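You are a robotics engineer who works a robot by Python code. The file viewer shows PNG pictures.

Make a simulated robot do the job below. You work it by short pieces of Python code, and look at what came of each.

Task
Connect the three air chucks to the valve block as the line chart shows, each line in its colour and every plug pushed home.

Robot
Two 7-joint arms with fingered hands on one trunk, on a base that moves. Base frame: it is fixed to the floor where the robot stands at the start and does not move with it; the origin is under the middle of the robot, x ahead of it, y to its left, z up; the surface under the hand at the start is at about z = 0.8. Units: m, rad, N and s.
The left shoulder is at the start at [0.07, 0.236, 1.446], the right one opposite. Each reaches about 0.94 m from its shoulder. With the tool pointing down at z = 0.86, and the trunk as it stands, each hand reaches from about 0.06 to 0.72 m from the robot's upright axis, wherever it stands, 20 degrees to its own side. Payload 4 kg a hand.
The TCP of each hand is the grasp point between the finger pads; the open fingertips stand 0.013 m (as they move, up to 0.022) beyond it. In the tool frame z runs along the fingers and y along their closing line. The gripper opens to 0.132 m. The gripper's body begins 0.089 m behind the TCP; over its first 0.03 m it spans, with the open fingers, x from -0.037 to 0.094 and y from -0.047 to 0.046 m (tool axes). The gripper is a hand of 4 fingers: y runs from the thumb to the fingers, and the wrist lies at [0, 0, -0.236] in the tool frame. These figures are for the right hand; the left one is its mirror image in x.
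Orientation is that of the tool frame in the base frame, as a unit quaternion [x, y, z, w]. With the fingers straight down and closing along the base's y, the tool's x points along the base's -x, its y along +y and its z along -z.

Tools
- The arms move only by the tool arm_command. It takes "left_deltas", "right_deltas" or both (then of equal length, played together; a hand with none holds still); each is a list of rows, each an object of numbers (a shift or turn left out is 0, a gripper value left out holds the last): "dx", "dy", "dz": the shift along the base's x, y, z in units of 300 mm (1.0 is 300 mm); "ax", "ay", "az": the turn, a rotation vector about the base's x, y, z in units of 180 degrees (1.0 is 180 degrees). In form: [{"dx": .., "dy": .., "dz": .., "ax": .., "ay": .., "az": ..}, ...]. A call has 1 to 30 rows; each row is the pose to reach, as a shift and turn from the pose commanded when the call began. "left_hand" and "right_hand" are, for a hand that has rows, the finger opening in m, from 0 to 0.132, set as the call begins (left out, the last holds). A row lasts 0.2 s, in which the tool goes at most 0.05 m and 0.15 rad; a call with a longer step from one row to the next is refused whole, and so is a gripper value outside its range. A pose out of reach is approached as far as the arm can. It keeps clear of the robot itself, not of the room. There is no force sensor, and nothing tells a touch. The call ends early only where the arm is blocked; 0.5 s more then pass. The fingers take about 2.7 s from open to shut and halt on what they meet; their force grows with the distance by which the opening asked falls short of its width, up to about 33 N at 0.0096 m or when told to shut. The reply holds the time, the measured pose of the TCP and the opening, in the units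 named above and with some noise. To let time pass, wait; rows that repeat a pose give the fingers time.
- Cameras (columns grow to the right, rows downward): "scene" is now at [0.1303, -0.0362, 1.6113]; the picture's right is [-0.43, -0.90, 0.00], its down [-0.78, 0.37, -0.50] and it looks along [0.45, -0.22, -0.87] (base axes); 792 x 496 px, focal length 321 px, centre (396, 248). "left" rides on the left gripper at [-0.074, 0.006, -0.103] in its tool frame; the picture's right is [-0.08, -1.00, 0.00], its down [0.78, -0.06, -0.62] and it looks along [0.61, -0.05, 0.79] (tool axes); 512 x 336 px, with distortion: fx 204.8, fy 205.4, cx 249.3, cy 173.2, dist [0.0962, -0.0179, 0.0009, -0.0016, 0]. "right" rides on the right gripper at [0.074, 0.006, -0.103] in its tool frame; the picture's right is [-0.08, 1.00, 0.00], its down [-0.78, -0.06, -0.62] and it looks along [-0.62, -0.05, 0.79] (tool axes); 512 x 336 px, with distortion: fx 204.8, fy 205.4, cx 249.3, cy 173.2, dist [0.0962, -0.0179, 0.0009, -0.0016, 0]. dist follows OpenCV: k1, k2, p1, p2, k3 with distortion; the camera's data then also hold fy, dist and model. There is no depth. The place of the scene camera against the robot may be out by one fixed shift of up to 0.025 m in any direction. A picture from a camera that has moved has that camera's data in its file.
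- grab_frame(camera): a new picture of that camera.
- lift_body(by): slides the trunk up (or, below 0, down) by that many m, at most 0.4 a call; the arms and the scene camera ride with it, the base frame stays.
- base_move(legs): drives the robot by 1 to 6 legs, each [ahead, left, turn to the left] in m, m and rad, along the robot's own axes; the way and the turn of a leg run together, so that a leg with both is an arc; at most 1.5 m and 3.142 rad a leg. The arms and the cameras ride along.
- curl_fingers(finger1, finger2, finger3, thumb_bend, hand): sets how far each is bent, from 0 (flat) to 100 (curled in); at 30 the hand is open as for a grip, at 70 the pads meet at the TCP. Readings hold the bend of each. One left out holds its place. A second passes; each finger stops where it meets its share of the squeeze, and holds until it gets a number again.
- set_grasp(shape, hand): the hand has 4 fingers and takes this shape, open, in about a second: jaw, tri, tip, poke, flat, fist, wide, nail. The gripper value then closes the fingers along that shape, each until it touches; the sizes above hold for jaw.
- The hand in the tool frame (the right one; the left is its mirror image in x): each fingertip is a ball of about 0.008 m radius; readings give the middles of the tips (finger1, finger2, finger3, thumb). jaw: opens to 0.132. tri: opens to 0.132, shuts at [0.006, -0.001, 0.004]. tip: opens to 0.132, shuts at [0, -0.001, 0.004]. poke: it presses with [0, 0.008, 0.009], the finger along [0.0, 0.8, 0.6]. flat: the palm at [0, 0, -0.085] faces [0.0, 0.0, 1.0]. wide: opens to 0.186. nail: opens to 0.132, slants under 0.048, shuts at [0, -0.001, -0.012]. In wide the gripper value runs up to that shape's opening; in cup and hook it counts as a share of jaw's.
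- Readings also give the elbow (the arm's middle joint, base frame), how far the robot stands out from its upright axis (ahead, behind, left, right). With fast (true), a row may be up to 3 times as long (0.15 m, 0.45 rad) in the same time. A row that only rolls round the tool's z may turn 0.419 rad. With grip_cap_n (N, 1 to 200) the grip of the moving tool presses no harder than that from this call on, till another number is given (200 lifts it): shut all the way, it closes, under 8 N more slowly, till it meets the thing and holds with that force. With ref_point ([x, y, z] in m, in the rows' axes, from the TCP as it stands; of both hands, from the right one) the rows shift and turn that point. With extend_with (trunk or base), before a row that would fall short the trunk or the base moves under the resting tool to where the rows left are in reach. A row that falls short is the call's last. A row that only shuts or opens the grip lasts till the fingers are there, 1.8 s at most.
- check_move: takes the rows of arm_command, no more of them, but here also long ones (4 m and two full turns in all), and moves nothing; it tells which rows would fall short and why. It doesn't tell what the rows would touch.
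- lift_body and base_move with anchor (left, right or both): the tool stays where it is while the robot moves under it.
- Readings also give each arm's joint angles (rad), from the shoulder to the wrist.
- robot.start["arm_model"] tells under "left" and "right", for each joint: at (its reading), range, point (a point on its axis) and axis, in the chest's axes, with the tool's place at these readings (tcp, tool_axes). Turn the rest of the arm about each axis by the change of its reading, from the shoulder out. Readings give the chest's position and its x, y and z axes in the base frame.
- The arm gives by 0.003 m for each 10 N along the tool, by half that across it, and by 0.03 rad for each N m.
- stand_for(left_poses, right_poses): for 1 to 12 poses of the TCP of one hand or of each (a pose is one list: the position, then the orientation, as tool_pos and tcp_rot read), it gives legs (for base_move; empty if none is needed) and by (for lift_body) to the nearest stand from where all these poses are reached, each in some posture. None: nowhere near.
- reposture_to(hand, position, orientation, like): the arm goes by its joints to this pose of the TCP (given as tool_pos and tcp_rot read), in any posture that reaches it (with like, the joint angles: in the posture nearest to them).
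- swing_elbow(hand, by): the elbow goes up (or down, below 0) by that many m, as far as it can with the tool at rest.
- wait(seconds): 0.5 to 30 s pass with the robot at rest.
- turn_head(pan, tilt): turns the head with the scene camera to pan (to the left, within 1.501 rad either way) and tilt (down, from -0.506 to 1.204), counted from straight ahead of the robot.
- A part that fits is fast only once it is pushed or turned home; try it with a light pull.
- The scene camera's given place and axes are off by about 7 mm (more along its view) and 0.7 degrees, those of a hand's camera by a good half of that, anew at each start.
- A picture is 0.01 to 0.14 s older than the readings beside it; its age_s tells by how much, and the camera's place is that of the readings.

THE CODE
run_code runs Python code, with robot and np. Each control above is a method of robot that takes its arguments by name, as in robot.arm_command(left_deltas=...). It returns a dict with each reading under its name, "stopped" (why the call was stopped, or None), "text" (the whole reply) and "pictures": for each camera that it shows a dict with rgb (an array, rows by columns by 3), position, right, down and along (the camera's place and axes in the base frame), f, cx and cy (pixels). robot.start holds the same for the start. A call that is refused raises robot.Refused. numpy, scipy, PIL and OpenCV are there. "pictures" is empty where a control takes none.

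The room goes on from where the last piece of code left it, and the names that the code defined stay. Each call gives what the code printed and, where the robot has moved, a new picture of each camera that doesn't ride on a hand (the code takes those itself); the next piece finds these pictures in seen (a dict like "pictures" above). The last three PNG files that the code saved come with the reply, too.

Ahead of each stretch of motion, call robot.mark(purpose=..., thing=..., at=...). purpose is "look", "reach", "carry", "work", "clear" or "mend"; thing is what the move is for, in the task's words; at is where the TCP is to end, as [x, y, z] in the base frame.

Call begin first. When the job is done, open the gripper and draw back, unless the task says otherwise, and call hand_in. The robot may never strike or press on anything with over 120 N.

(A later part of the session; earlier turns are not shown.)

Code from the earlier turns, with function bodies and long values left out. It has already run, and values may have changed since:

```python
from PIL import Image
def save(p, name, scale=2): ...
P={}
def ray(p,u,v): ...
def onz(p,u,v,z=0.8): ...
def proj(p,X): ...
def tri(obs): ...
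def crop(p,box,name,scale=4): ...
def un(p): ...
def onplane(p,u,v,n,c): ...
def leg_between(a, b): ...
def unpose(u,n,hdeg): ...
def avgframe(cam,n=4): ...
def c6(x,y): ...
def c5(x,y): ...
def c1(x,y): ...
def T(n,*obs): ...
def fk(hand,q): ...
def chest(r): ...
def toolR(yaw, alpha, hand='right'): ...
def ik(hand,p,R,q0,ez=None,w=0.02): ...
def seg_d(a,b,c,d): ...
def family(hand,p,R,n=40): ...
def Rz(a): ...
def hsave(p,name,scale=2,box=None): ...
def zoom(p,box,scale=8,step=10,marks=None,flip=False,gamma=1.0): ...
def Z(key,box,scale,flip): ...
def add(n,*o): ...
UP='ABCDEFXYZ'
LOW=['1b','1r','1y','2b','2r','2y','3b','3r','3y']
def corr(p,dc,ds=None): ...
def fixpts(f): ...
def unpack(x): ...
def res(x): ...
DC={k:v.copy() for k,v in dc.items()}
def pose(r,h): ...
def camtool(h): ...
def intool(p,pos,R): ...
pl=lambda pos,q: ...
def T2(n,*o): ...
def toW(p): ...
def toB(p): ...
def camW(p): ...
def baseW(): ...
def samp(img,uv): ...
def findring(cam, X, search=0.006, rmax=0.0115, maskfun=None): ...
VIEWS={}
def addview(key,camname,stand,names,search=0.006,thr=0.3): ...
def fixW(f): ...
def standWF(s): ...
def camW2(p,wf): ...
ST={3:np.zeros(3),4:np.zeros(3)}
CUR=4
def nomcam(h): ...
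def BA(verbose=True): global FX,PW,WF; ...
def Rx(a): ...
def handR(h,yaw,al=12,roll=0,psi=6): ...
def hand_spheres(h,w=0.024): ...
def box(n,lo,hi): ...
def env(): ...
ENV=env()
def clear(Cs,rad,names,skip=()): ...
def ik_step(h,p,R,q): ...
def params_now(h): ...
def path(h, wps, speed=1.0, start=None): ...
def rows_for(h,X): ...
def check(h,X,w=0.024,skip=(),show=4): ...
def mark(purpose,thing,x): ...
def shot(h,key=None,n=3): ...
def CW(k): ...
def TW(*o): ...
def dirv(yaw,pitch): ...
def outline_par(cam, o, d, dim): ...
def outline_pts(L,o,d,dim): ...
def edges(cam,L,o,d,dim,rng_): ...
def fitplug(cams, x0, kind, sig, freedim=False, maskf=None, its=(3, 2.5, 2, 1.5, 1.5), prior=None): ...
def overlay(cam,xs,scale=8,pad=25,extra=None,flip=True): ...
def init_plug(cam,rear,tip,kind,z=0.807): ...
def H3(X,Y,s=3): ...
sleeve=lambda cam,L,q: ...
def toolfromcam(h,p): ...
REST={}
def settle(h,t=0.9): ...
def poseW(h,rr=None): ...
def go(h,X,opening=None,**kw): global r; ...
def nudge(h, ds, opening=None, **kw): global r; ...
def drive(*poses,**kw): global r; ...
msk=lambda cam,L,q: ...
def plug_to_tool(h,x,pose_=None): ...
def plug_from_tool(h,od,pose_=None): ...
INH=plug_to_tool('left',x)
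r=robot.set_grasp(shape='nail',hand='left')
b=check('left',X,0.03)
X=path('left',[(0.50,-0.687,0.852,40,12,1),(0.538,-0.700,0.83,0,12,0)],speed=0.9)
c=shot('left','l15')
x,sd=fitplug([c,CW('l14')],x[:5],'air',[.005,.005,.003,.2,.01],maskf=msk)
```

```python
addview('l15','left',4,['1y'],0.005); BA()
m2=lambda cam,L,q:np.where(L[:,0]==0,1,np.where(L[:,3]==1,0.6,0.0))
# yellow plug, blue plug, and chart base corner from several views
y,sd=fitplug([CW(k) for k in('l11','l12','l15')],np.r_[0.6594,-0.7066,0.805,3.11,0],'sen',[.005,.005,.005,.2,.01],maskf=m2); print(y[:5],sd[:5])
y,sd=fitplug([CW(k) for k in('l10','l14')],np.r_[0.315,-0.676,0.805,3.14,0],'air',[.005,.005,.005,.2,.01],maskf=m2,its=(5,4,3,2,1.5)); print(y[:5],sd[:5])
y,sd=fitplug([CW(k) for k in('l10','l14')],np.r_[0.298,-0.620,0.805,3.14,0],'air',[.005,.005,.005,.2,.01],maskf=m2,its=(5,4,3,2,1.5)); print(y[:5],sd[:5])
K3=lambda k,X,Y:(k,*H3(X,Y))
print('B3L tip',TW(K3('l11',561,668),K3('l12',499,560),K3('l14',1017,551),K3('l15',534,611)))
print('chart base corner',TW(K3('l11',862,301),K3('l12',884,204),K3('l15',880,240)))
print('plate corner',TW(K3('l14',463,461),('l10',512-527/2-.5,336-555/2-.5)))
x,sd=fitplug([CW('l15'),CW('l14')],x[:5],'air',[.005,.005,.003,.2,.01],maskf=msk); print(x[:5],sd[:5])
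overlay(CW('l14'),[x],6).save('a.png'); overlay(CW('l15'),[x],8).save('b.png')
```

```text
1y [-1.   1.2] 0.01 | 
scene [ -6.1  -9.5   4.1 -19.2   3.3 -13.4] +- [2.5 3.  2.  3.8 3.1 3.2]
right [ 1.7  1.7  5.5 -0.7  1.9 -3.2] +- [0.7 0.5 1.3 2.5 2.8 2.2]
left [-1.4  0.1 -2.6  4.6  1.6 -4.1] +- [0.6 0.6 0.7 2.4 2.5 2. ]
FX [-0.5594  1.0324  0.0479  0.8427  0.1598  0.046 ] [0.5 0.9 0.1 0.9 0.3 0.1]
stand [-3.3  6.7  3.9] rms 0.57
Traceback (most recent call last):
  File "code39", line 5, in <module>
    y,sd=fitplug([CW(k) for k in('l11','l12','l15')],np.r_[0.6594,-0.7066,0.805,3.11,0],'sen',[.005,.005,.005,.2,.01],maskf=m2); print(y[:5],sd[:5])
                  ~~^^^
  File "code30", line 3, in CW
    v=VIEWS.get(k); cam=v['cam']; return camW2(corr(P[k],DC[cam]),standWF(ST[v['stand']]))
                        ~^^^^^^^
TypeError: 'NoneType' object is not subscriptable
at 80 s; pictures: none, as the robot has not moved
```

```python
def shot(h,key=None,n=3):
    p=avgframe(h,n)
    if key: P[key]=p; VIEWS[key]=dict(cam=h,stand=CUR,obs={})
    return camW(corr(p,DC[h]))
for k in('l12','l13'): VIEWS[k]=dict(cam='left',stand=4,obs={})
y,sd=fitplug([CW(k) for k in('l11','l13','l15')],np.r_[0.6594,-0.7066,0.805,3.11,0],'sen',[.005,.005,.005,.2,.01],maskf=m2); print(y[:5],sd[:5])
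y,sd=fitplug([CW(k) for k in('l10','l14')],np.r_[0.315,-0.676,0.805,3.14,0],'air',[.005,.005,.005,.2,.01],maskf=m2,its=(5,4,3,2,1.5)); print(y[:5],sd[:5])
y,sd=fitplug([CW(k) for k in('l10','l14')],np.r_[0.298,-0.620,0.805,3.14,0],'air',[.005,.005,.005,.2,.01],maskf=m2,its=(5,4,3,2,1.5)); print(y[:5],sd[:5])
K3=lambda k,X,Y:(k,*H3(X,Y))
print('B3L tip',TW(K3('l11',561,668),K3('l12',499,560),K3('l14',1017,551),K3('l15',534,611)))
print('chart base corner',TW(K3('l11',862,301),K3('l12',884,204),K3('l15',880,240)))
print('plate corner',TW(K3('l14',463,461),('l10',512-527/2-.5,336-555/2-.5)))
print('R3R tip',TW(K3('l14',1340,716),K3('l15',755,463)))
x,sd=fitplug([CW('l15'),CW('l14')],x[:5],'air',[.005,.005,.003,.2,.01],maskf=msk); print(x[:5],sd[:5])
overlay(CW('l14'),[x],6).save('a.png'); overlay(CW('l15'),[x],8).save('b.png')
```

```text
[ 0.6638 -0.7067  0.8033  3.1225  0.0059] [0.0012 0.0002 0.0006 0.0093 0.0076]
[ 0.3146 -0.6767  0.8044  3.1967 -0.0031] [0.0004 0.0003 0.0004 0.0123 0.0074]
[ 0.3006 -0.6187  0.8041  3.1025  0.0008] [0.0003 0.0003 0.0003 0.0132 0.0082]
B3L tip (array([ 0.5329, -0.6442,  0.8052]), [0.0009834227191013998, 0.0006082595798435343, 0.001283805574454884, 0.0009471532104301548])
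chart base corner (array([ 0.7906, -0.7606,  0.8023]), [0.0006702657583829828, 0.0005251915779534392, 0.0011936593840474474])
plate corner (array([ 0.3557, -0.6071,  0.7997]), [0.0010577132590780694, 0.0010577132590780085])
R3R tip (array([ 0.594 , -0.6932,  0.802 ]), [0.0005228253164388033, 0.000522825316439003])
[ 0.5341 -0.6956  0.8025  0.0387 -0.0227] [0.0002 0.0001 0.0002 0.0077 0.007 ]
at 80 s; pictures: a.png, b.png
```

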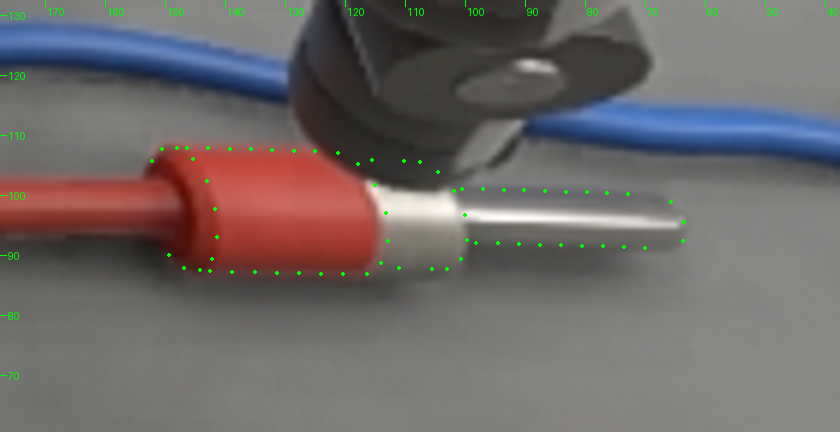

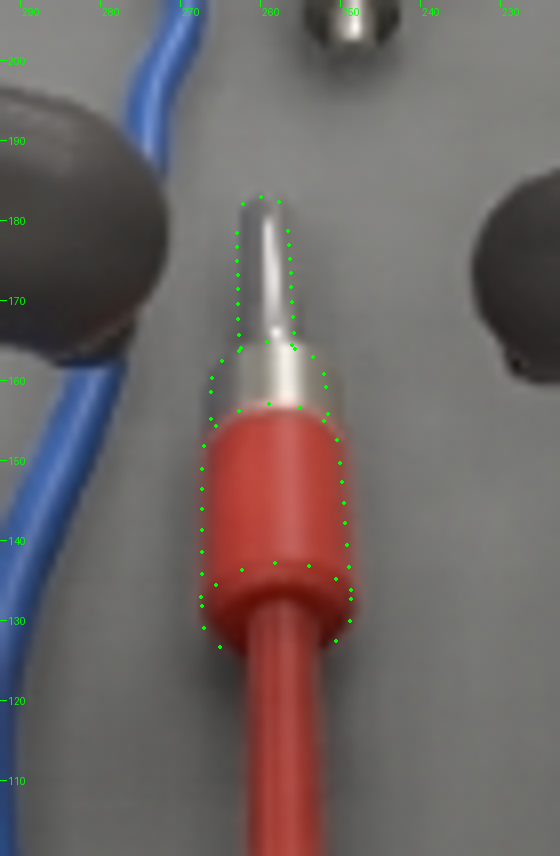

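```python
ZT=0.797; ENV=[e if e[0]!='table' else box('table',[-0.127,-1.035,0.77],[1.37,-0.32,ZT]) for e in ENV]
X=path('left',[(0.49,-0.685,0.86,40,12,1),(0.40,-0.675,0.87,80,12,3),(0.29,-0.665,0.875,115,12,4)])
b=check('left',X,0.05)
X2=path('left',[(0.275,-0.635,0.875,160,12,5),(0.29,-0.62,0.85,180,12,5)],start=X[-1])
mark('reach','red air hose plug',X2[-1]); go('left',X)
r=robot.set_grasp(shape='tip',hand='left'); REST.clear(); settle('left')
X2=path('left',[(0.275,-0.635,0.875,160,12,5),(0.29,-0.62,0.85,180,12,5)],speed=0.8)
b=check('left',X2,0.07)
if min(v[0] for v in b.values())>0.004:
    go('left',X2,0.022); print(r['left_fingertips'])
    c=shot('left','l16'); hsave(P['l16'],'l.png',2)
    x,sd=fitplug([c,CW('l14')],np.r_[0.3006,-0.6187,0.804,3.12,0],'air',[.005,.005,.003,.2,.01],maskf=m2); print(x[:5],sd[:5]); overlay(c,[x]).save('a.png')
```

```text
rows 17 ikerr 0.0001 q [ 1.09  0.9  -1.7   1.52 -0.83 -0.39  0.84] elb [ 0.13 -0.92  1.33] | blocks:f3@16 0, chuck:thumb@2 23, table:thumb@0 28, chartbase:f1@0 33
t=84.2 left [  0.291   -0.6675   0.874  115.0975  12.1086   3.7235   6.    ] err mm [ 1.  -2.5 -1. ] w 0.0224 elb [ 0.13 -0.92  1.33] q [ 1.1   0.91 -1.71  1.54 -0.84 -0.4   0.86] []
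rows 12 ikerr 0.0002 q [ 1.01  0.58 -1.49  1.06 -1.1  -0.51  1.87] elb [ 0.22 -0.87  1.28] | blocks:f3@0 3, chuck:cam@11 24, table:thumb@11 41, bar:wrist@11 58
at 85 s; pictures: scene
```

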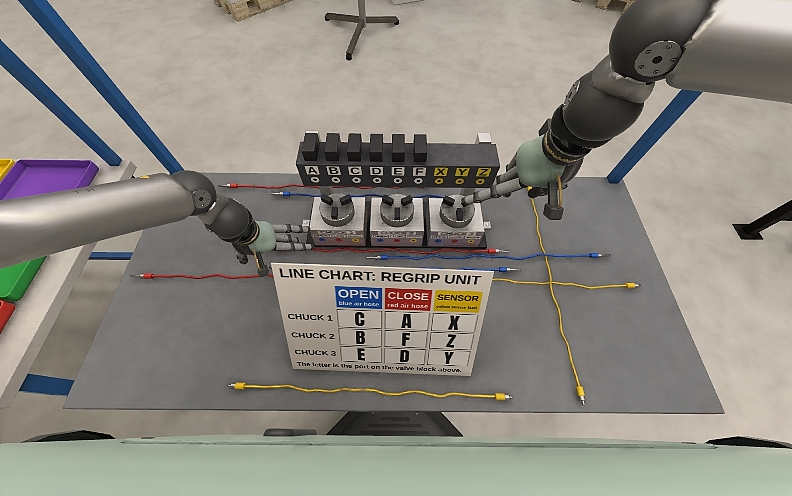

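```python
def safe(h,X,w=0.024,lim=0.006,skip=()):
    b=check(h,X,w,skip); ok=min(v[0] for v in b.values())>lim
    if not ok: print('HELD BACK')
    return ok
X2=path('left',[(0.262,-0.66,0.875,128,12,4),(0.265,-0.635,0.872,162,12,5),(0.29,-0.62,0.85,180,12,5)],speed=0.8)
if safe('left',X2,0.07,0.003):
    go('left',X2,0.022); print(r['left_fingertips'])
    c=shot('left','l16'); hsave(P['l16'],'l.png',2)
    x,sd=fitplug([c,CW('l14')],np.r_[0.3006,-0.6187,0.804,3.12,0],'air',[.005,.005,.003,.2,.01],maskf=m2); print(x[:5],sd[:5]); overlay(c,[x]).save('a.png')
```

```text
rows 12 ikerr 0.0002 q [ 1.01  0.58 -1.5   1.06 -1.1  -0.51  1.87] elb [ 0.22 -0.87  1.28] | blocks:f3@0 10, chuck:cam@11 24, table:thumb@11 41, bar:wrist@11 58
t=88.6 left [  0.2907  -0.6199   0.8497 179.8326  12.1167   5.0128   6.    ] err mm [ 0.7  0.1 -0.3] w 0.0219 elb [ 0.22 -0.87  1.29] q [ 1.    0.59 -1.48  1.08 -1.11 -0.53  1.87] []
[[-0.0231, 0.1033, -0.0123], [0.0, 0.0195, 0.0053], [0.0236, 0.1035, -0.0116], [-0.0006, -0.022, 0.0042]]
[ 0.3028 -0.6197  0.8052  3.1411 -0.0007] [0.0002 0.0001 0.0002 0.0087 0.0074]
at 89 s; pictures: scene, l.png, a.png
```

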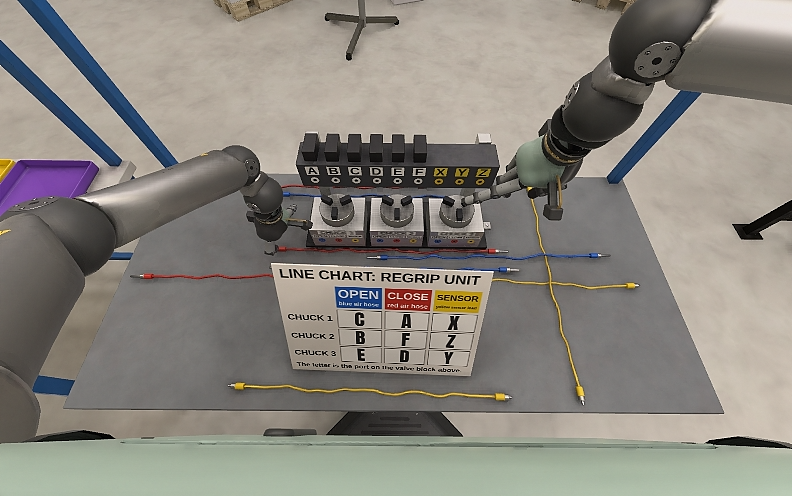

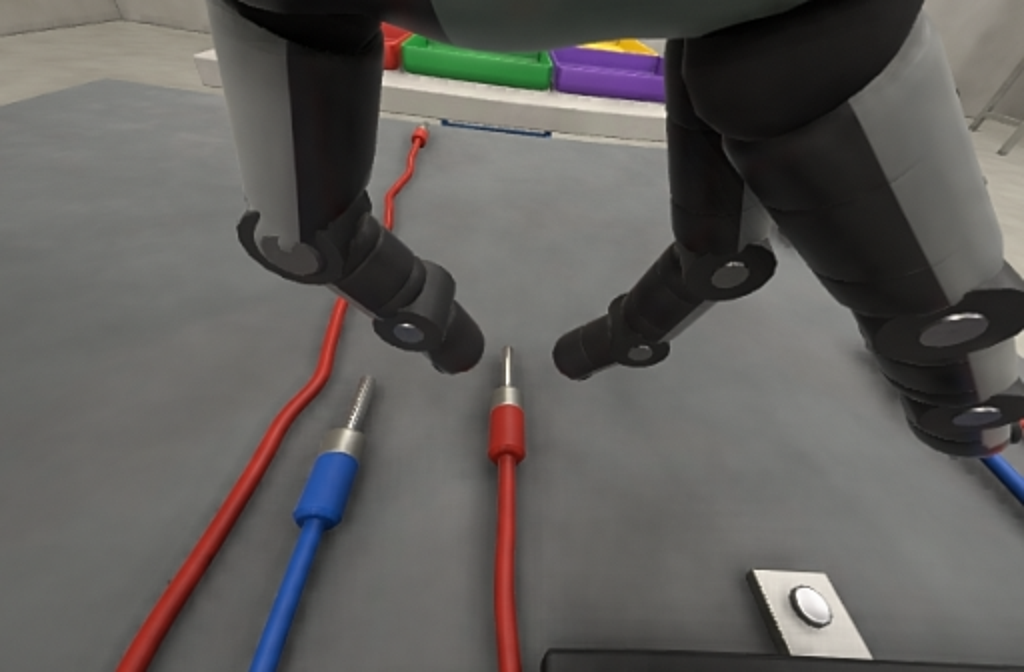

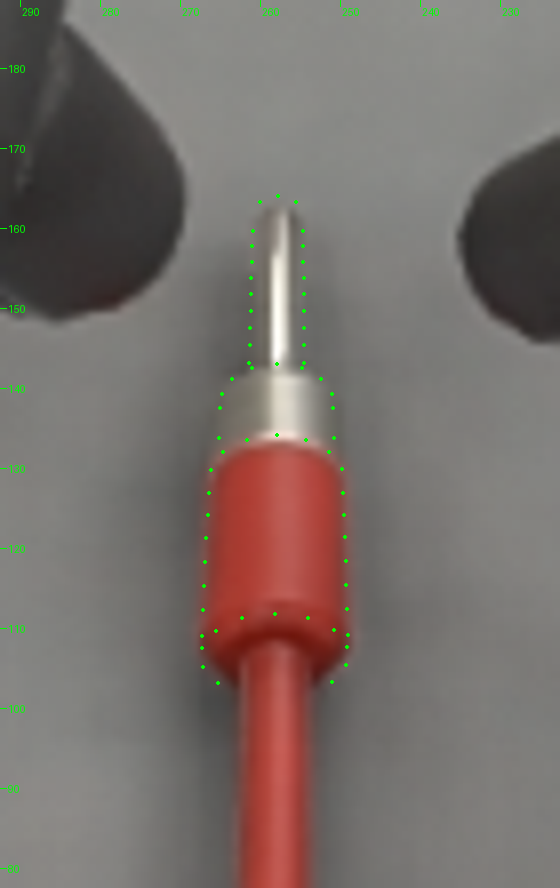

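```python
X=path('left',[(0.2928,-0.6197,0.825,180,12,4),(0.2928,-0.6197,0.805,180,12,4)],speed=0.4)
if safe('left',X,0.022,0.002,skip=('table',)):
    mark('reach','red air hose plug',X[-1]); go('left',X); print(r['left_fingertips'])
    c=shot('left','l17')
    x,sd=fitplug([c,CW('l16'),CW('l14')],x[:5],'air',[.005,.005,.003,.2,.01],maskf=m2); print(x[:5],sd[:5])
    p,R=poseW('left'); overlay(c,[x],8,40,extra=proj(c,[p+R@t for t in np.array(r['left_fingertips'])[[1,3]]])).save('a.png')
```

```text
rows 4 ikerr 0.0001 q [ 0.96  0.48 -1.51  0.86 -1.01 -0.47  1.76] elb [ 0.25 -0.87  1.26] | blocks:cam@3 2, chuck:cam@1 21, plate:f1@3 26, bar:wrist@1 52
HELD BACK
at 89 s; pictures: none, as the robot has not moved
```

```python
X=path('left',[(0.2928,-0.6197,0.825,180,10.5,5,7),(0.2928,-0.6197,0.805,180,10.5,5,7)],speed=0.4)
if safe('left',X,0.022,0.003,skip=('table',)):
    mark('reach','red air hose plug',X[-1]); go('left',X); print(r['left_fingertips'])
    c=shot('left','l17')
    x,sd=fitplug([c,CW('l16'),CW('l14')],x[:5],'air',[.005,.005,.003,.2,.01],maskf=m2); print(x[:5],sd[:5])
    p,R=poseW('left'); overlay(c,[x],8,40,extra=proj(c,[p+R@t for t in np.array(r['left_fingertips'])[[1,3]]])).save('a.png')
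```

```text
rows 4 ikerr 0.0001 q [ 0.96  0.51 -1.51  0.9  -0.98 -0.46  1.74] elb [ 0.24 -0.87  1.26] | blocks:cam@3 5, chuck:cam@0 24, plate:f1@3 26, bar:wrist@0 58
t=89.7 left [  0.2914  -0.6208   0.8109 179.9791  10.8124   4.6475   7.    ] err mm [-1.4 -1.1  5.9] w 0.0227 elb [ 0.23 -0.87  1.27] q [ 0.96  0.53 -1.49  0.92 -1.   -0.47  1.74] []
[[-0.0231, 0.1033, -0.0123], [0.0, 0.0195, 0.0053], [0.0236, 0.1035, -0.0116], [0.0004, -0.0205, 0.0035]]
[ 0.3035 -0.62    0.8051  3.135  -0.0023] [0.0002 0.0001 0.0002 0.0072 0.0062]
at 90 s; pictures: scene, a.png
```

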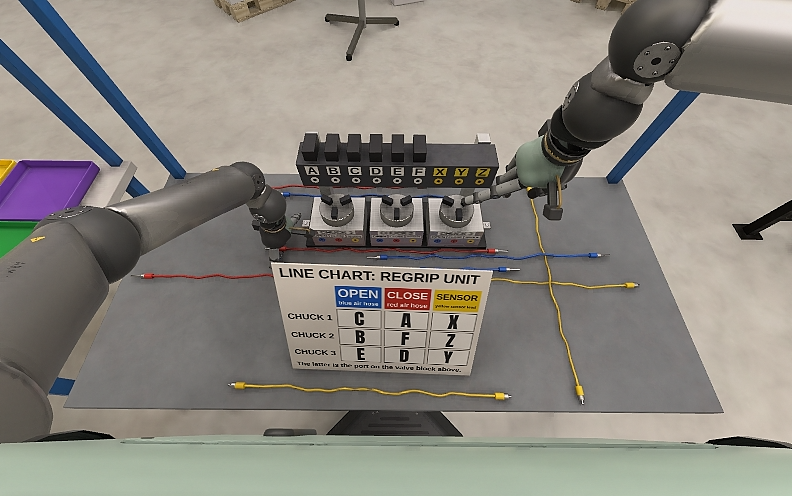

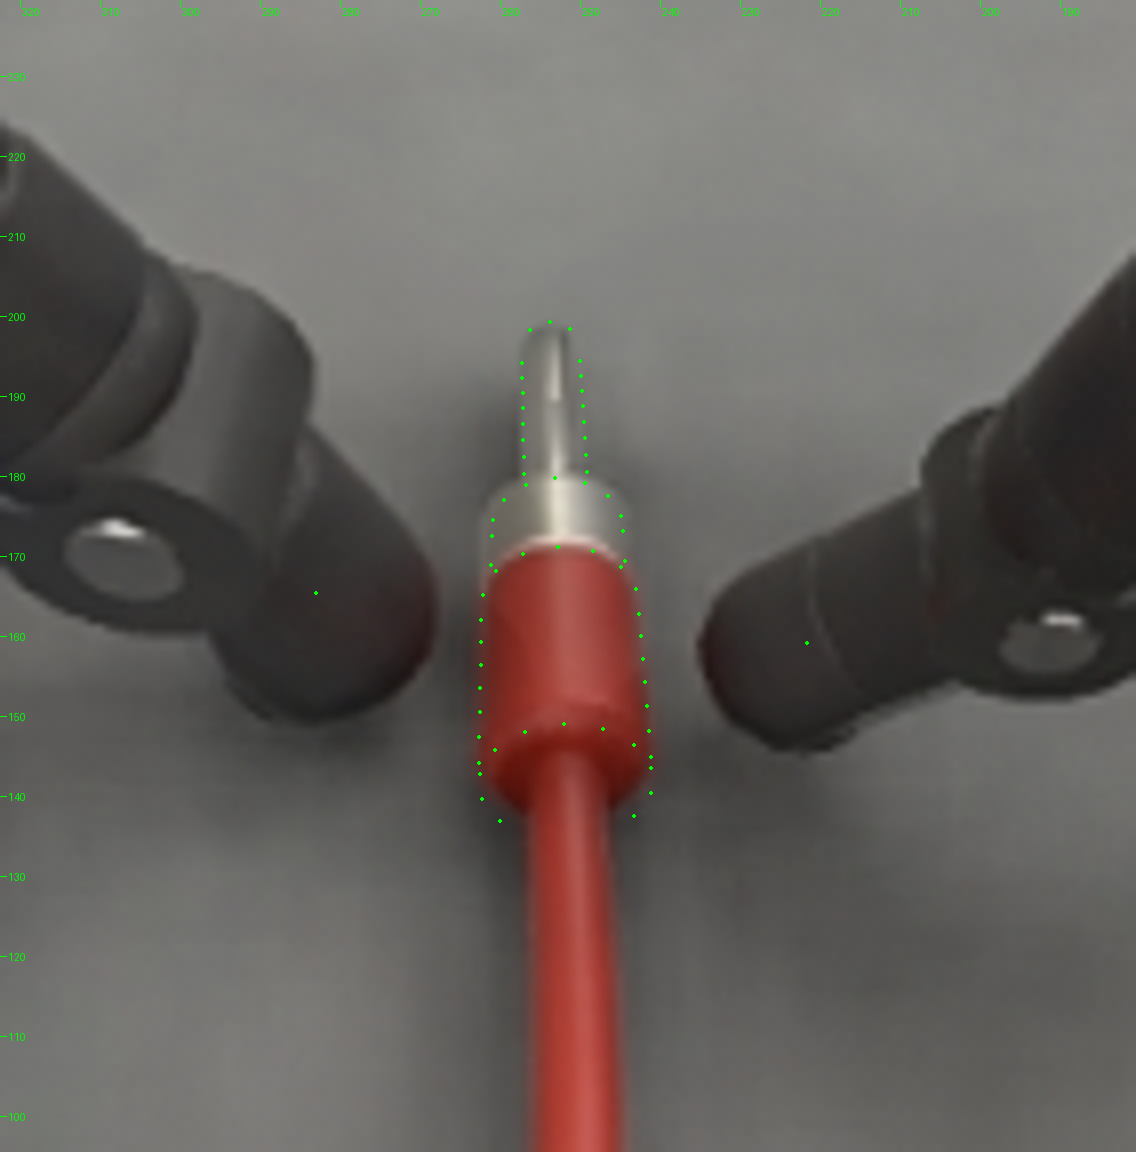

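```python
nudge('left',[(0,0,0.0035)],opening=0.0,grip_cap_n=5)
print(r['left_fingertips'])
if r['left_grip_width']>0.015: nudge('left',[(0,0,0)]*2)
c=shot('left','l18'); i1=zoom(c,(200,120,310,215),6,flip=True,gamma=0.8)
mark('carry','red air hose plug',[0.28,-0.62,0.84])
nudge('left',[(0,0,0.006),(-0.001,0,0.014),(-0.003,0,0.022),(-0.005,0,0.03)]); print(r['left_fingertips'])
c=shot('left','l19'); i2=zoom(c,(200,120,310,215),6,flip=True,gamma=0.8)
def side(*ims):
    o=Image.new('RGB',(sum(i.width for i in ims),max(i.height for i in ims))); x=0
    for i in ims: o.paste(i,(x,0)); x+=i.width
    return o
side(i1,i2).save('a.png')
```

```text
t=90.4 left [  0.2914  -0.6186   0.8112 179.9532  10.6996   4.6396   7.    ] asked [0.  0.  3.5] moved [0.1 2.2 0.3] w 0.0132 None []
[[-0.0231, 0.1033, -0.0123], [0.0004, 0.0125, 0.0056], [0.0236, 0.1035, -0.0116], [0.0005, -0.0171, 0.0034]]
t=91.8 left [  0.2864  -0.6197   0.8398 179.9581  10.5594   4.9461   7.    ] asked [-5.  0. 30.] moved [-5.1 -1.1 28.6] w 0.0003 None []
[[-0.023, 0.1023, -0.0119], [0.0005, 0.0053, 0.0063], [0.0231, 0.1021, -0.0123], [0.0008, -0.0106, 0.0043]]
at 92 s; pictures: scene, a.png
```

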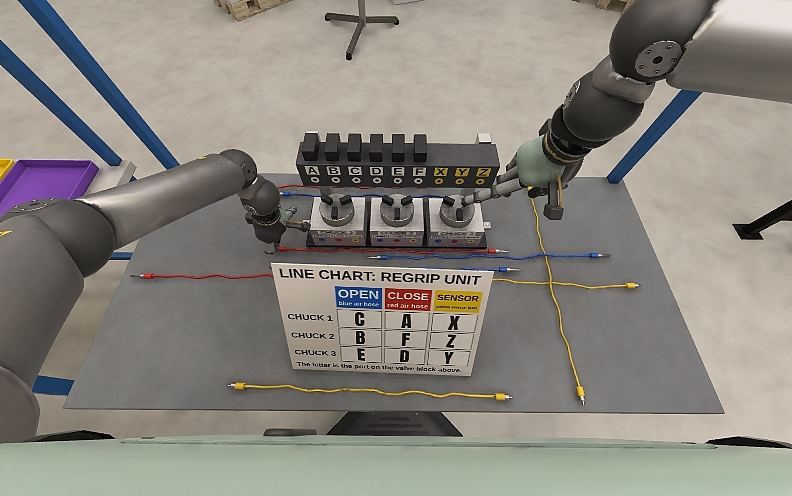

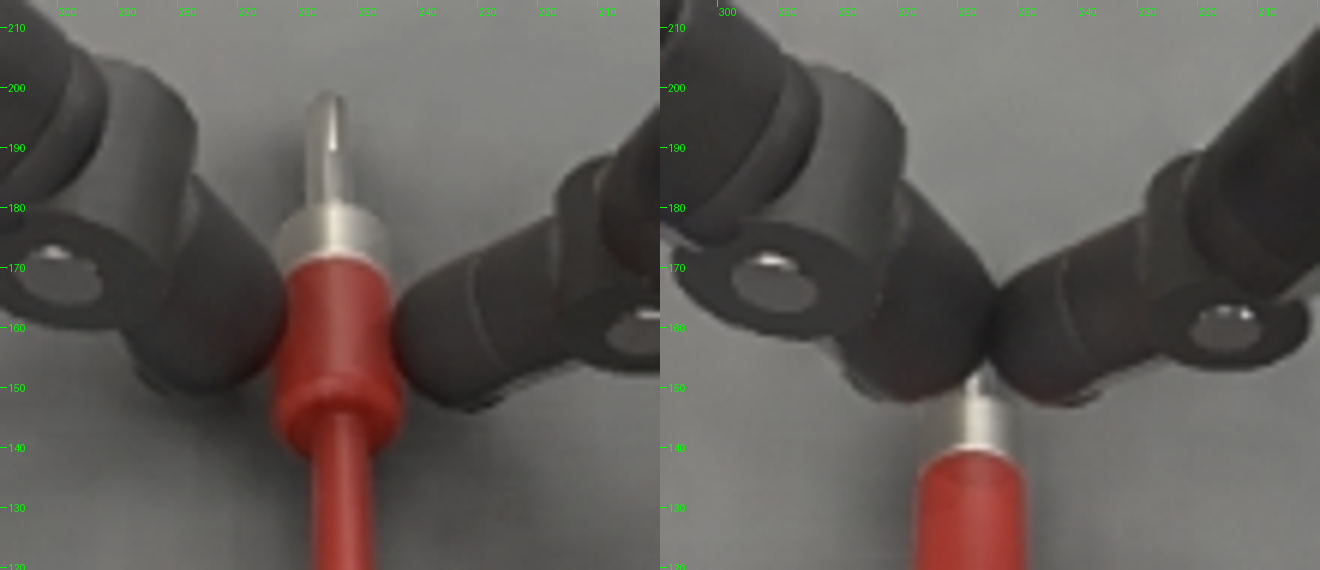

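```python
ct=corr(nomcam('left'),DC['left'])
for n,X_,Y_,xx in [('th dist',548,480,-0.01),('th mid',360,362,-0.012),('f2 dist',995,510,-0.009),('th nail',692,516,0),('f nail',853,523,0),('f1 tip',1420,655,-0.023)]:
    print(n,onplane(ct,*H3(X_,Y_),np.array([1,0,0.]),xx))
SHAPE=dict(left='nail',right='tip')
_hs_tip=hand_spheres
def hand_spheres(h,w=0.024):
    A,names=_hs_tip(h,w)
    if SHAPE[h]=='tip' or w>0.046: return A,names
    S=[]; d=(w-0.022)/2
    for pts,nm in [([(0,-0.0208-d,-0.0114,.009),(0,-0.043-d,-0.014,.011),(0,-0.066-.6*d,-0.046,.013),(0,-0.04,-0.09,.018)],'thumb'),([(0,0.0193+d,-0.011,.008),(0,0.041+d,-0.013,.010),(0,0.062+.6*d,-0.04,.012),(0,0.033,-0.085,.012)],'f2')]:
        for a,b in zip(pts,pts[1:]):
            for t in np.linspace(0,1,4): S.append(np.array(a)*(1-t)+np.array(b)*t)
    A=A.copy(); A[:24]=S; return A,names
PINCH=np.array([0,-0.0008,-0.0112])
mark('mend','red air hose plug',[0.293,-0.62,0.81])
r=robot.set_grasp(shape='nail',hand='left'); REST.clear(); settle('left')
X=path('left',[(0.293,-0.6197,0.835,180,12,4,7)],speed=0.2)
if safe('left',X,0.024,0.003):
    go('left',X,0.024,grip_cap_n=200)
    if r['left_grip_width']>0.027: nudge('left',[(0,0,0)]*3)
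    print(r['left_fingertips'])
    c=shot('left','l20'); hsave(P['l20'],'l.png',2)
    x,sd=fitplug([c],x[:5],'air',[.005,.005,.0003,.2,.01],maskf=m2); print(x[:5],sd[:5]); overlay(c,[x],8,45).save('a.png')
```

```text
th dist [-0.01   -0.0405 -0.018 ]
th mid [-0.012  -0.0575 -0.0451]
f2 dist [-0.009   0.0389 -0.0165]
th nail [ 0.     -0.0192  0.0049]
f nail [0.     0.0158 0.0034]
f1 tip [-0.023  0.106 -0.004]
rows 4 ikerr 0.0002 q [ 0.99  0.51 -1.52  0.92 -1.03 -0.47  1.78] elb [ 0.24 -0.87  1.27] | blocks:cam@3 7, chuck:cam@3 23, table:thumb@3 27, plate:f1@3 35
t=94.0 left [  0.2931  -0.6195   0.8353 180.0078  12.0908   4.0402   7.    ] err mm [0.1 0.2 0.3] w 0.0778 elb [ 0.23 -0.87  1.27] q [ 0.99  0.52 -1.52  0.94 -1.04 -0.48  1.78] []
t=96.6 left [  0.2931  -0.6195   0.8353 180.013   12.0873   4.0563   7.    ] asked [0 0 0] moved [ 0.  0. -0.] w 0.0246 None []
[[-0.0232, 0.1025, -0.0123], [-0.0004, 0.02, -0.0111], [0.0232, 0.0972, -0.0085], [0.0006, -0.0219, -0.0119]]
[ 0.3029 -0.6212  0.8051  3.1206 -0.0029] [0.0004 0.0001 0.0003 0.0115 0.0079]
at 97 s; pictures: scene, l.png, a.png
```

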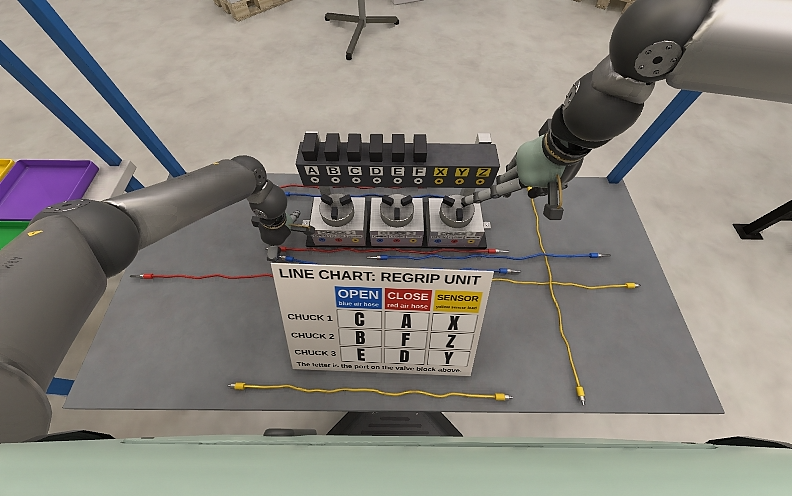

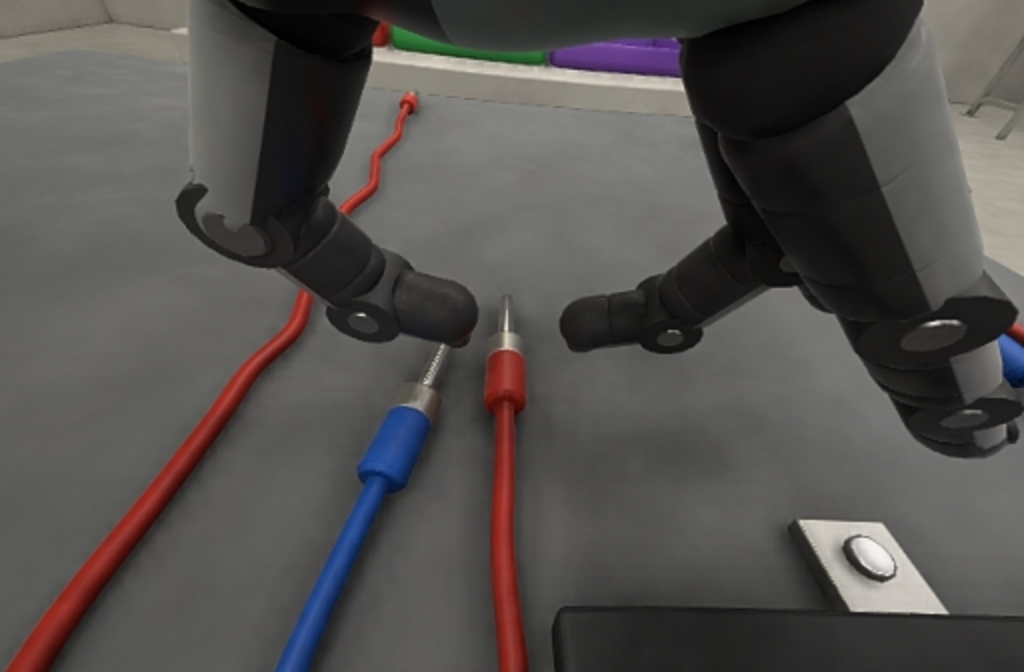

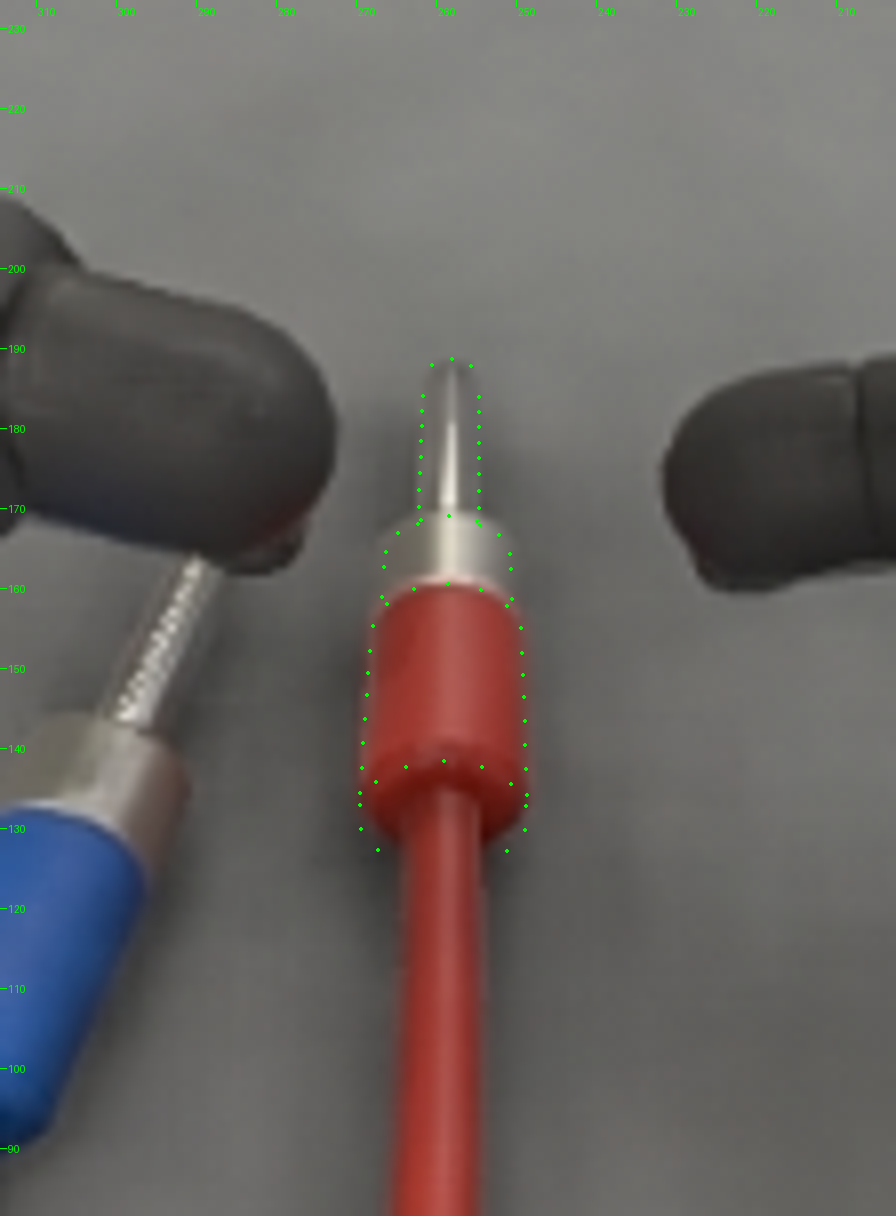

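```python
X=path('left',[(0.27,-0.64,0.93,170,14,2),(0.24,-0.72,1.15,100,25,0)])
if safe('left',X):
    mark('clear','red air hose',X[-1]); go('left',X)
    mark('reach','blue air hose plug',[1.18,-0.63,0.85])
    drive((0.72,-1.16,90))
    r=robot.set_grasp(shape='nail',hand='right'); SHAPE['right']='nail'; REST.clear(); settle('right')
    CUR=5; ST[5]=ST[4].copy()
    c=shot('right','r21'); shot('left','l21'); shot('scene','s21')
    hsave(P['r21'],'r.png',2); zoom(P['s21'],(60,130,680,420),2,step=50).save('a.png'); print(params_now('right'))
```

```text
rows 13 ikerr 0.0 q [ 1.46  1.4  -1.5   2.22 -1.26 -0.38  0.83] elb [ 0.04 -1.04  1.44] | blocks:cam@0 28, chuck:cam@0 31, table:thumb@0 50, plate:f1@0 53
t=100.3 left [  0.239   -0.7196   1.149  100.1853  24.617    0.3359   6.    ] err mm [-1.   0.4 -1. ] w 0.0243 elb [ 0.05 -1.04  1.45] q [ 1.76  1.4  -1.83  2.23 -1.21 -0.35  0.85] []
base [ 0.7241 -1.1586  1.5719] None
[ 0.9422 -0.6393  1.1596 84.1887 14.8254  0.1077  6.    ]
at 103 s; pictures: scene, r.png, a.png
```

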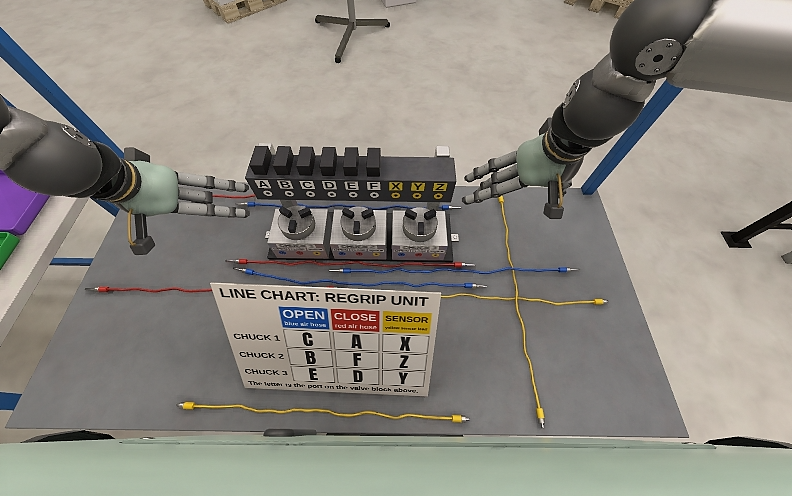

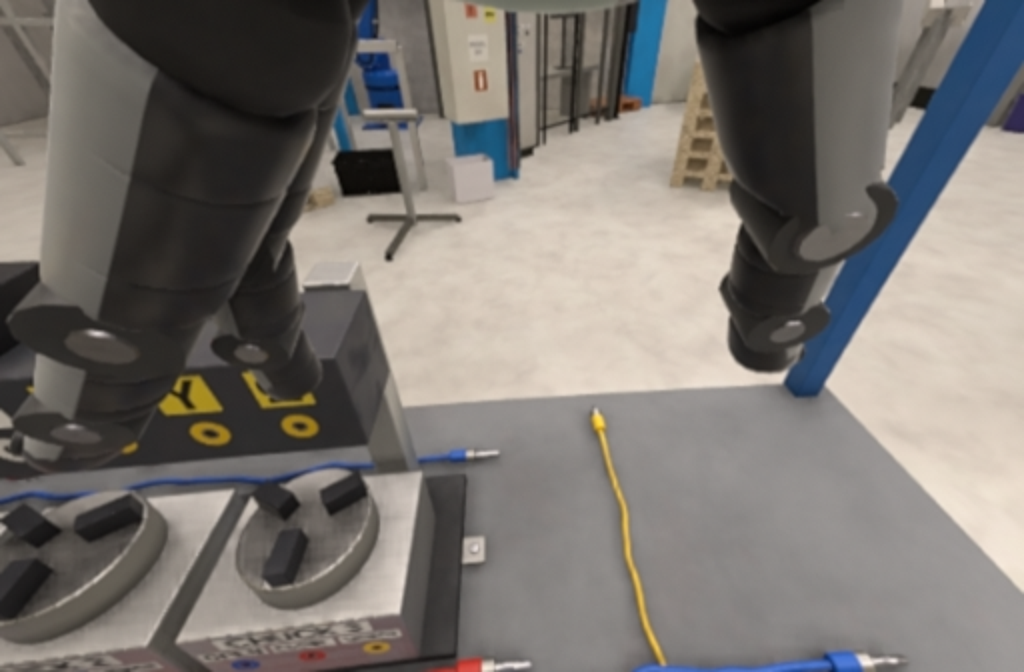

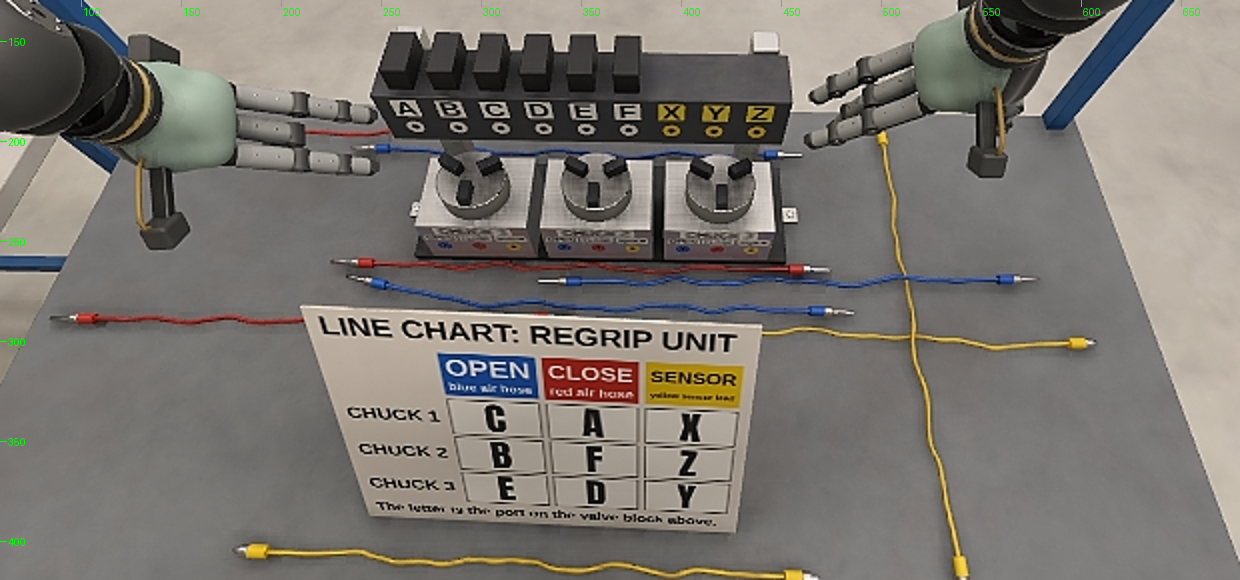

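```python
addview('r21','right',5,['Y','Z','3r','3y'],0.008); addview('s21','scene',5,list(UP)+LOW,0.008,0.3); BA()
cs=CW('s21'); zs=Z('s21',(60,130,680,420),2,False)
a=onz(cs,*zs(1000,279)[1:],0.805); print(a,onz(cs,*zs(1036,279)[1:],0.805))
X=path('right',[(1.10,-0.635,1.03,30,12,4,7),(1.175,-0.632,0.855,0,12,4,7)],speed=0.75)
if safe('right',X,0.1):
    mark('reach','blue air hose plug',X[-1]); go('right',X,0.024); print(r['right_fingertips'])
    c=shot('right','r22'); hsave(P['r22'],'r.png',3)
```

```text
Y [3.  1.8] 0.03 | Z [2.7 1.8] 0.02 | 3r [3.1 3.9] 0.13 | 3y [2.9 3.5] 0.12 | 
A [ 0.2 -0.7] 0.05 | B [ 0.2 -0.9] 0.06 | C [ 0.1 -0.8] 0.04 | D [ 0.2 -0.8] 0.04 | E [ 0.3 -0.7] 0.04 | F [ 0.2 -0.6] 0.03 | X [ 0.4 -0.7] 0.04 | Y [ 0.5 -0.8] 0.05 | Z [ 0.5 -0.7] 0.05 | 1b [-0.5 -1.1] 0.12 | 1r [-0.4 -1.4] 0.09 | 1y [-0.5 -2.5] 0.06 | 2b [-0.2 -0.9] 0.08 | 2r [ 0.  -0.6] 0.1 | 2y [-0.  -2.5] 0.11 | 3b [ 0.1 -1.2] 0.04 | 3r [ 0.3 -0.9] 0.09 | 3y [ 0.2 -2.7] 0.16 | 
scene [ -6.1  -9.4   3.9 -18.4   3.8 -13.8] +- [2.  2.5 1.8 3.3 2.6 2.9]
right [ 1.6  1.5  5.7 -1.2  2.4 -3.5] +- [0.7 0.5 1.2 2.2 2.7 1.9]
left [-1.4  0.2 -2.7  4.5  1.8 -4.4] +- [0.6 0.6 0.7 2.4 2.4 1.9]
FX [-0.5594  1.0325  0.0479  0.8428  0.1599  0.046 ] [0.5 0.9 0.1 0.9 0.3 0.1]
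stand [-1.4  7.6  4.6] rms 0.55
[ 1.1695 -0.6302  0.805 ] [ 1.2197 -0.6293  0.805 ]
rows 17 ikerr 0.0 q [ 1.18  0.83 -1.95  1.19 -0.85 -0.24  1.87] elb [ 1.19 -0.86  1.34] | table:thumb@16 30, bar:f3@1 79, postR:f3@2 115, chart:f1@0 167
t=106.9 right [ 1.1748 -0.6316  0.8548  0.1098 11.9546  4.1217  7.    ] err mm [-0.2  0.4 -0.2] w 0.0233 elb [ 1.19 -0.85  1.35] q [ 1.24  0.83 -2.05  1.23 -0.82 -0.22  1.92] []
[[0.0225, 0.0998, -0.0107], [-0.0002, 0.019, -0.0109], [-0.0229, 0.0995, -0.0098], [-0.0002, -0.0216, -0.0117]]
at 107 s; pictures: scene, r.png
```

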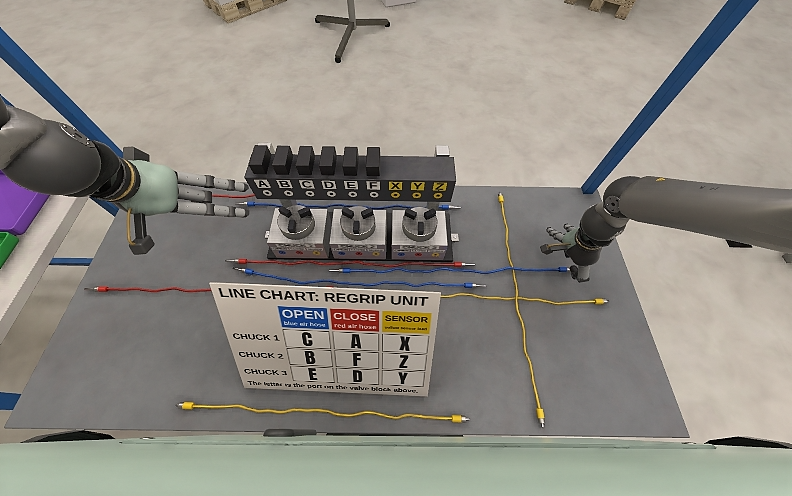

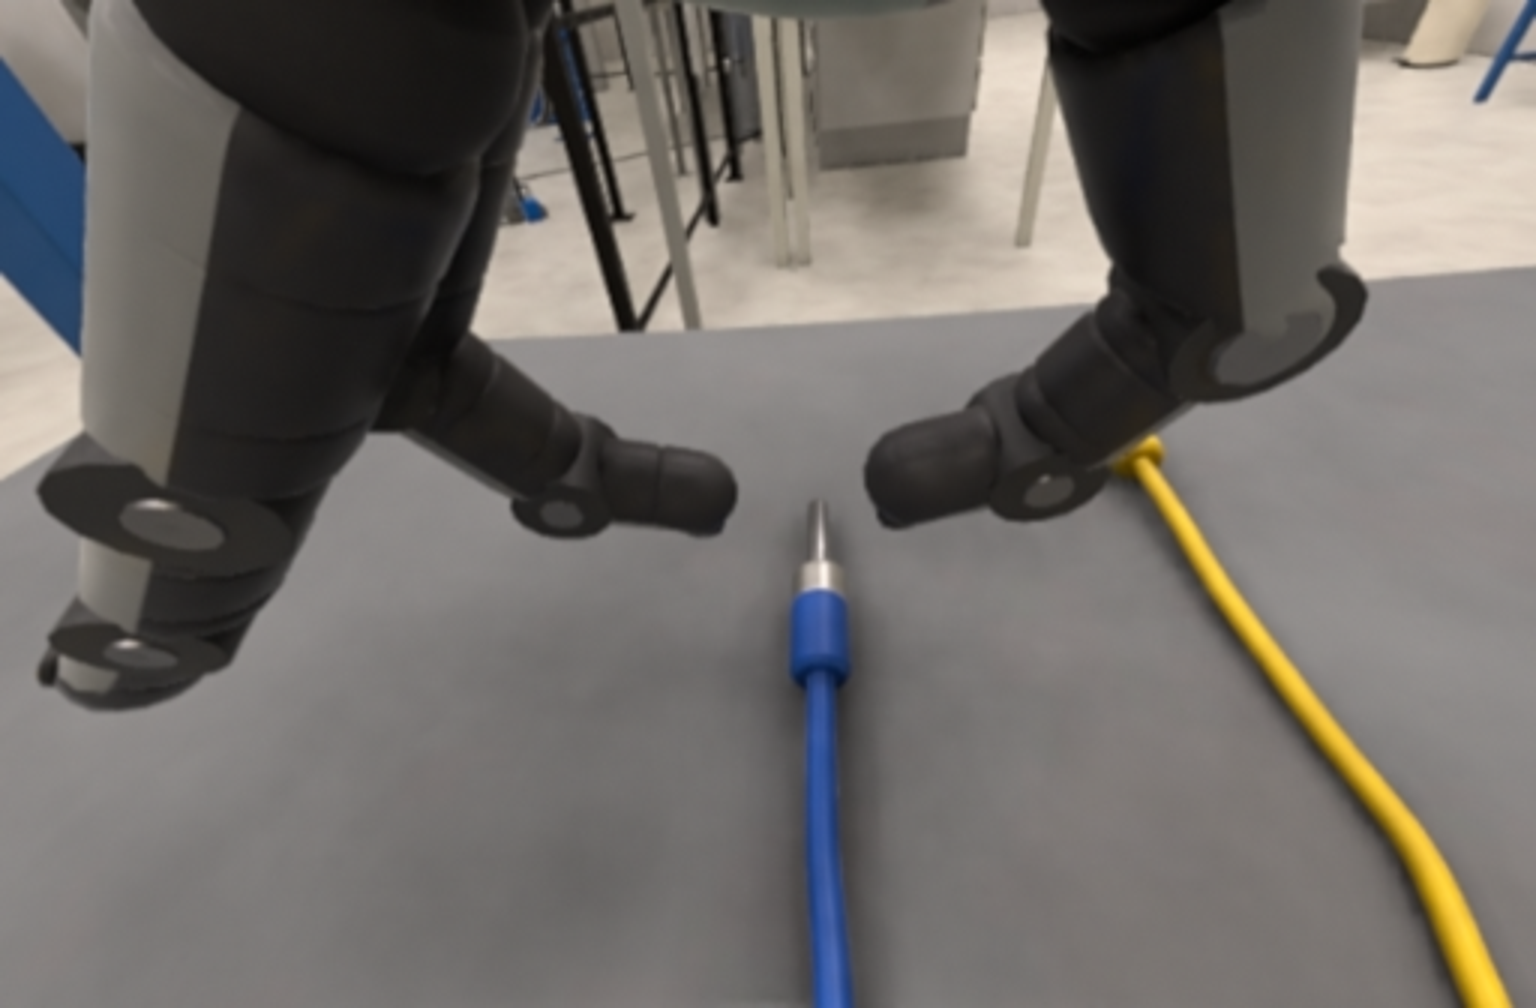

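```python
ZP=0.805
x,sd=fitplug([c],init_plug(c,H3(820,665),H3(818,505),'air',ZP),'air',[.005,.005,.0003,.2,.01],maskf=m2); print(x[:5],sd[:5])
g=x[:3]+0.010*dirv(x[3],0); yaw=np.degrees(x[3])
X=path('right',[(g[0],g[1],0.825,yaw,12,3.5,7),(g[0],g[1],0.807,yaw,12,3.5,7)],speed=0.4)
if safe('right',X,0.024,0.003,skip=('table',)):
    mark('reach','blue air hose plug',X[-1]); go('right',X); print(r['right_fingertips'])
    c=shot('right','r23')
    x,sd=fitplug([c,CW('r22')],x[:5],'air',[.005,.005,.003,.2,.01],maskf=m2); print(x[:5],sd[:5])
    p,R=poseW('right'); overlay(c,[x],8,50,extra=proj(c,[p+R@t for t in np.array(r['right_fingertips'])[[1,3]]])).save('a.png')
```

```text
len 0.05475233290984952
[ 1.1671 -0.6323  0.8049  0.0215  0.0004] [0.0003 0.0002 0.0003 0.0146 0.0086]
rows 4 ikerr 0.0001 q [ 1.14  0.72 -2.07  1.03 -0.74 -0.15  1.87] elb [ 1.16 -0.84  1.31] | plate:cam@3 206, upR:f3@0 207, blocks:cam@0 217, chuck:cam@0 248
t=108.1 right [ 1.1769 -0.6328  0.8077  0.9825 11.9606  3.4609  7.    ] err mm [-0.2 -0.7  0.7] w 0.0239 elb [ 1.17 -0.84  1.31] q [ 1.13  0.74 -2.05  1.06 -0.74 -0.17  1.87] []
[[0.0225, 0.0998, -0.0107], [-0.0002, 0.019, -0.0109], [-0.0229, 0.0995, -0.0098], [0.0, -0.0202, -0.0142]]
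[ 1.1703 -0.6319  0.802   0.0172 -0.0102] [0.0005 0.0001 0.0005 0.0084 0.0073]
at 108 s; pictures: scene, a.png
```

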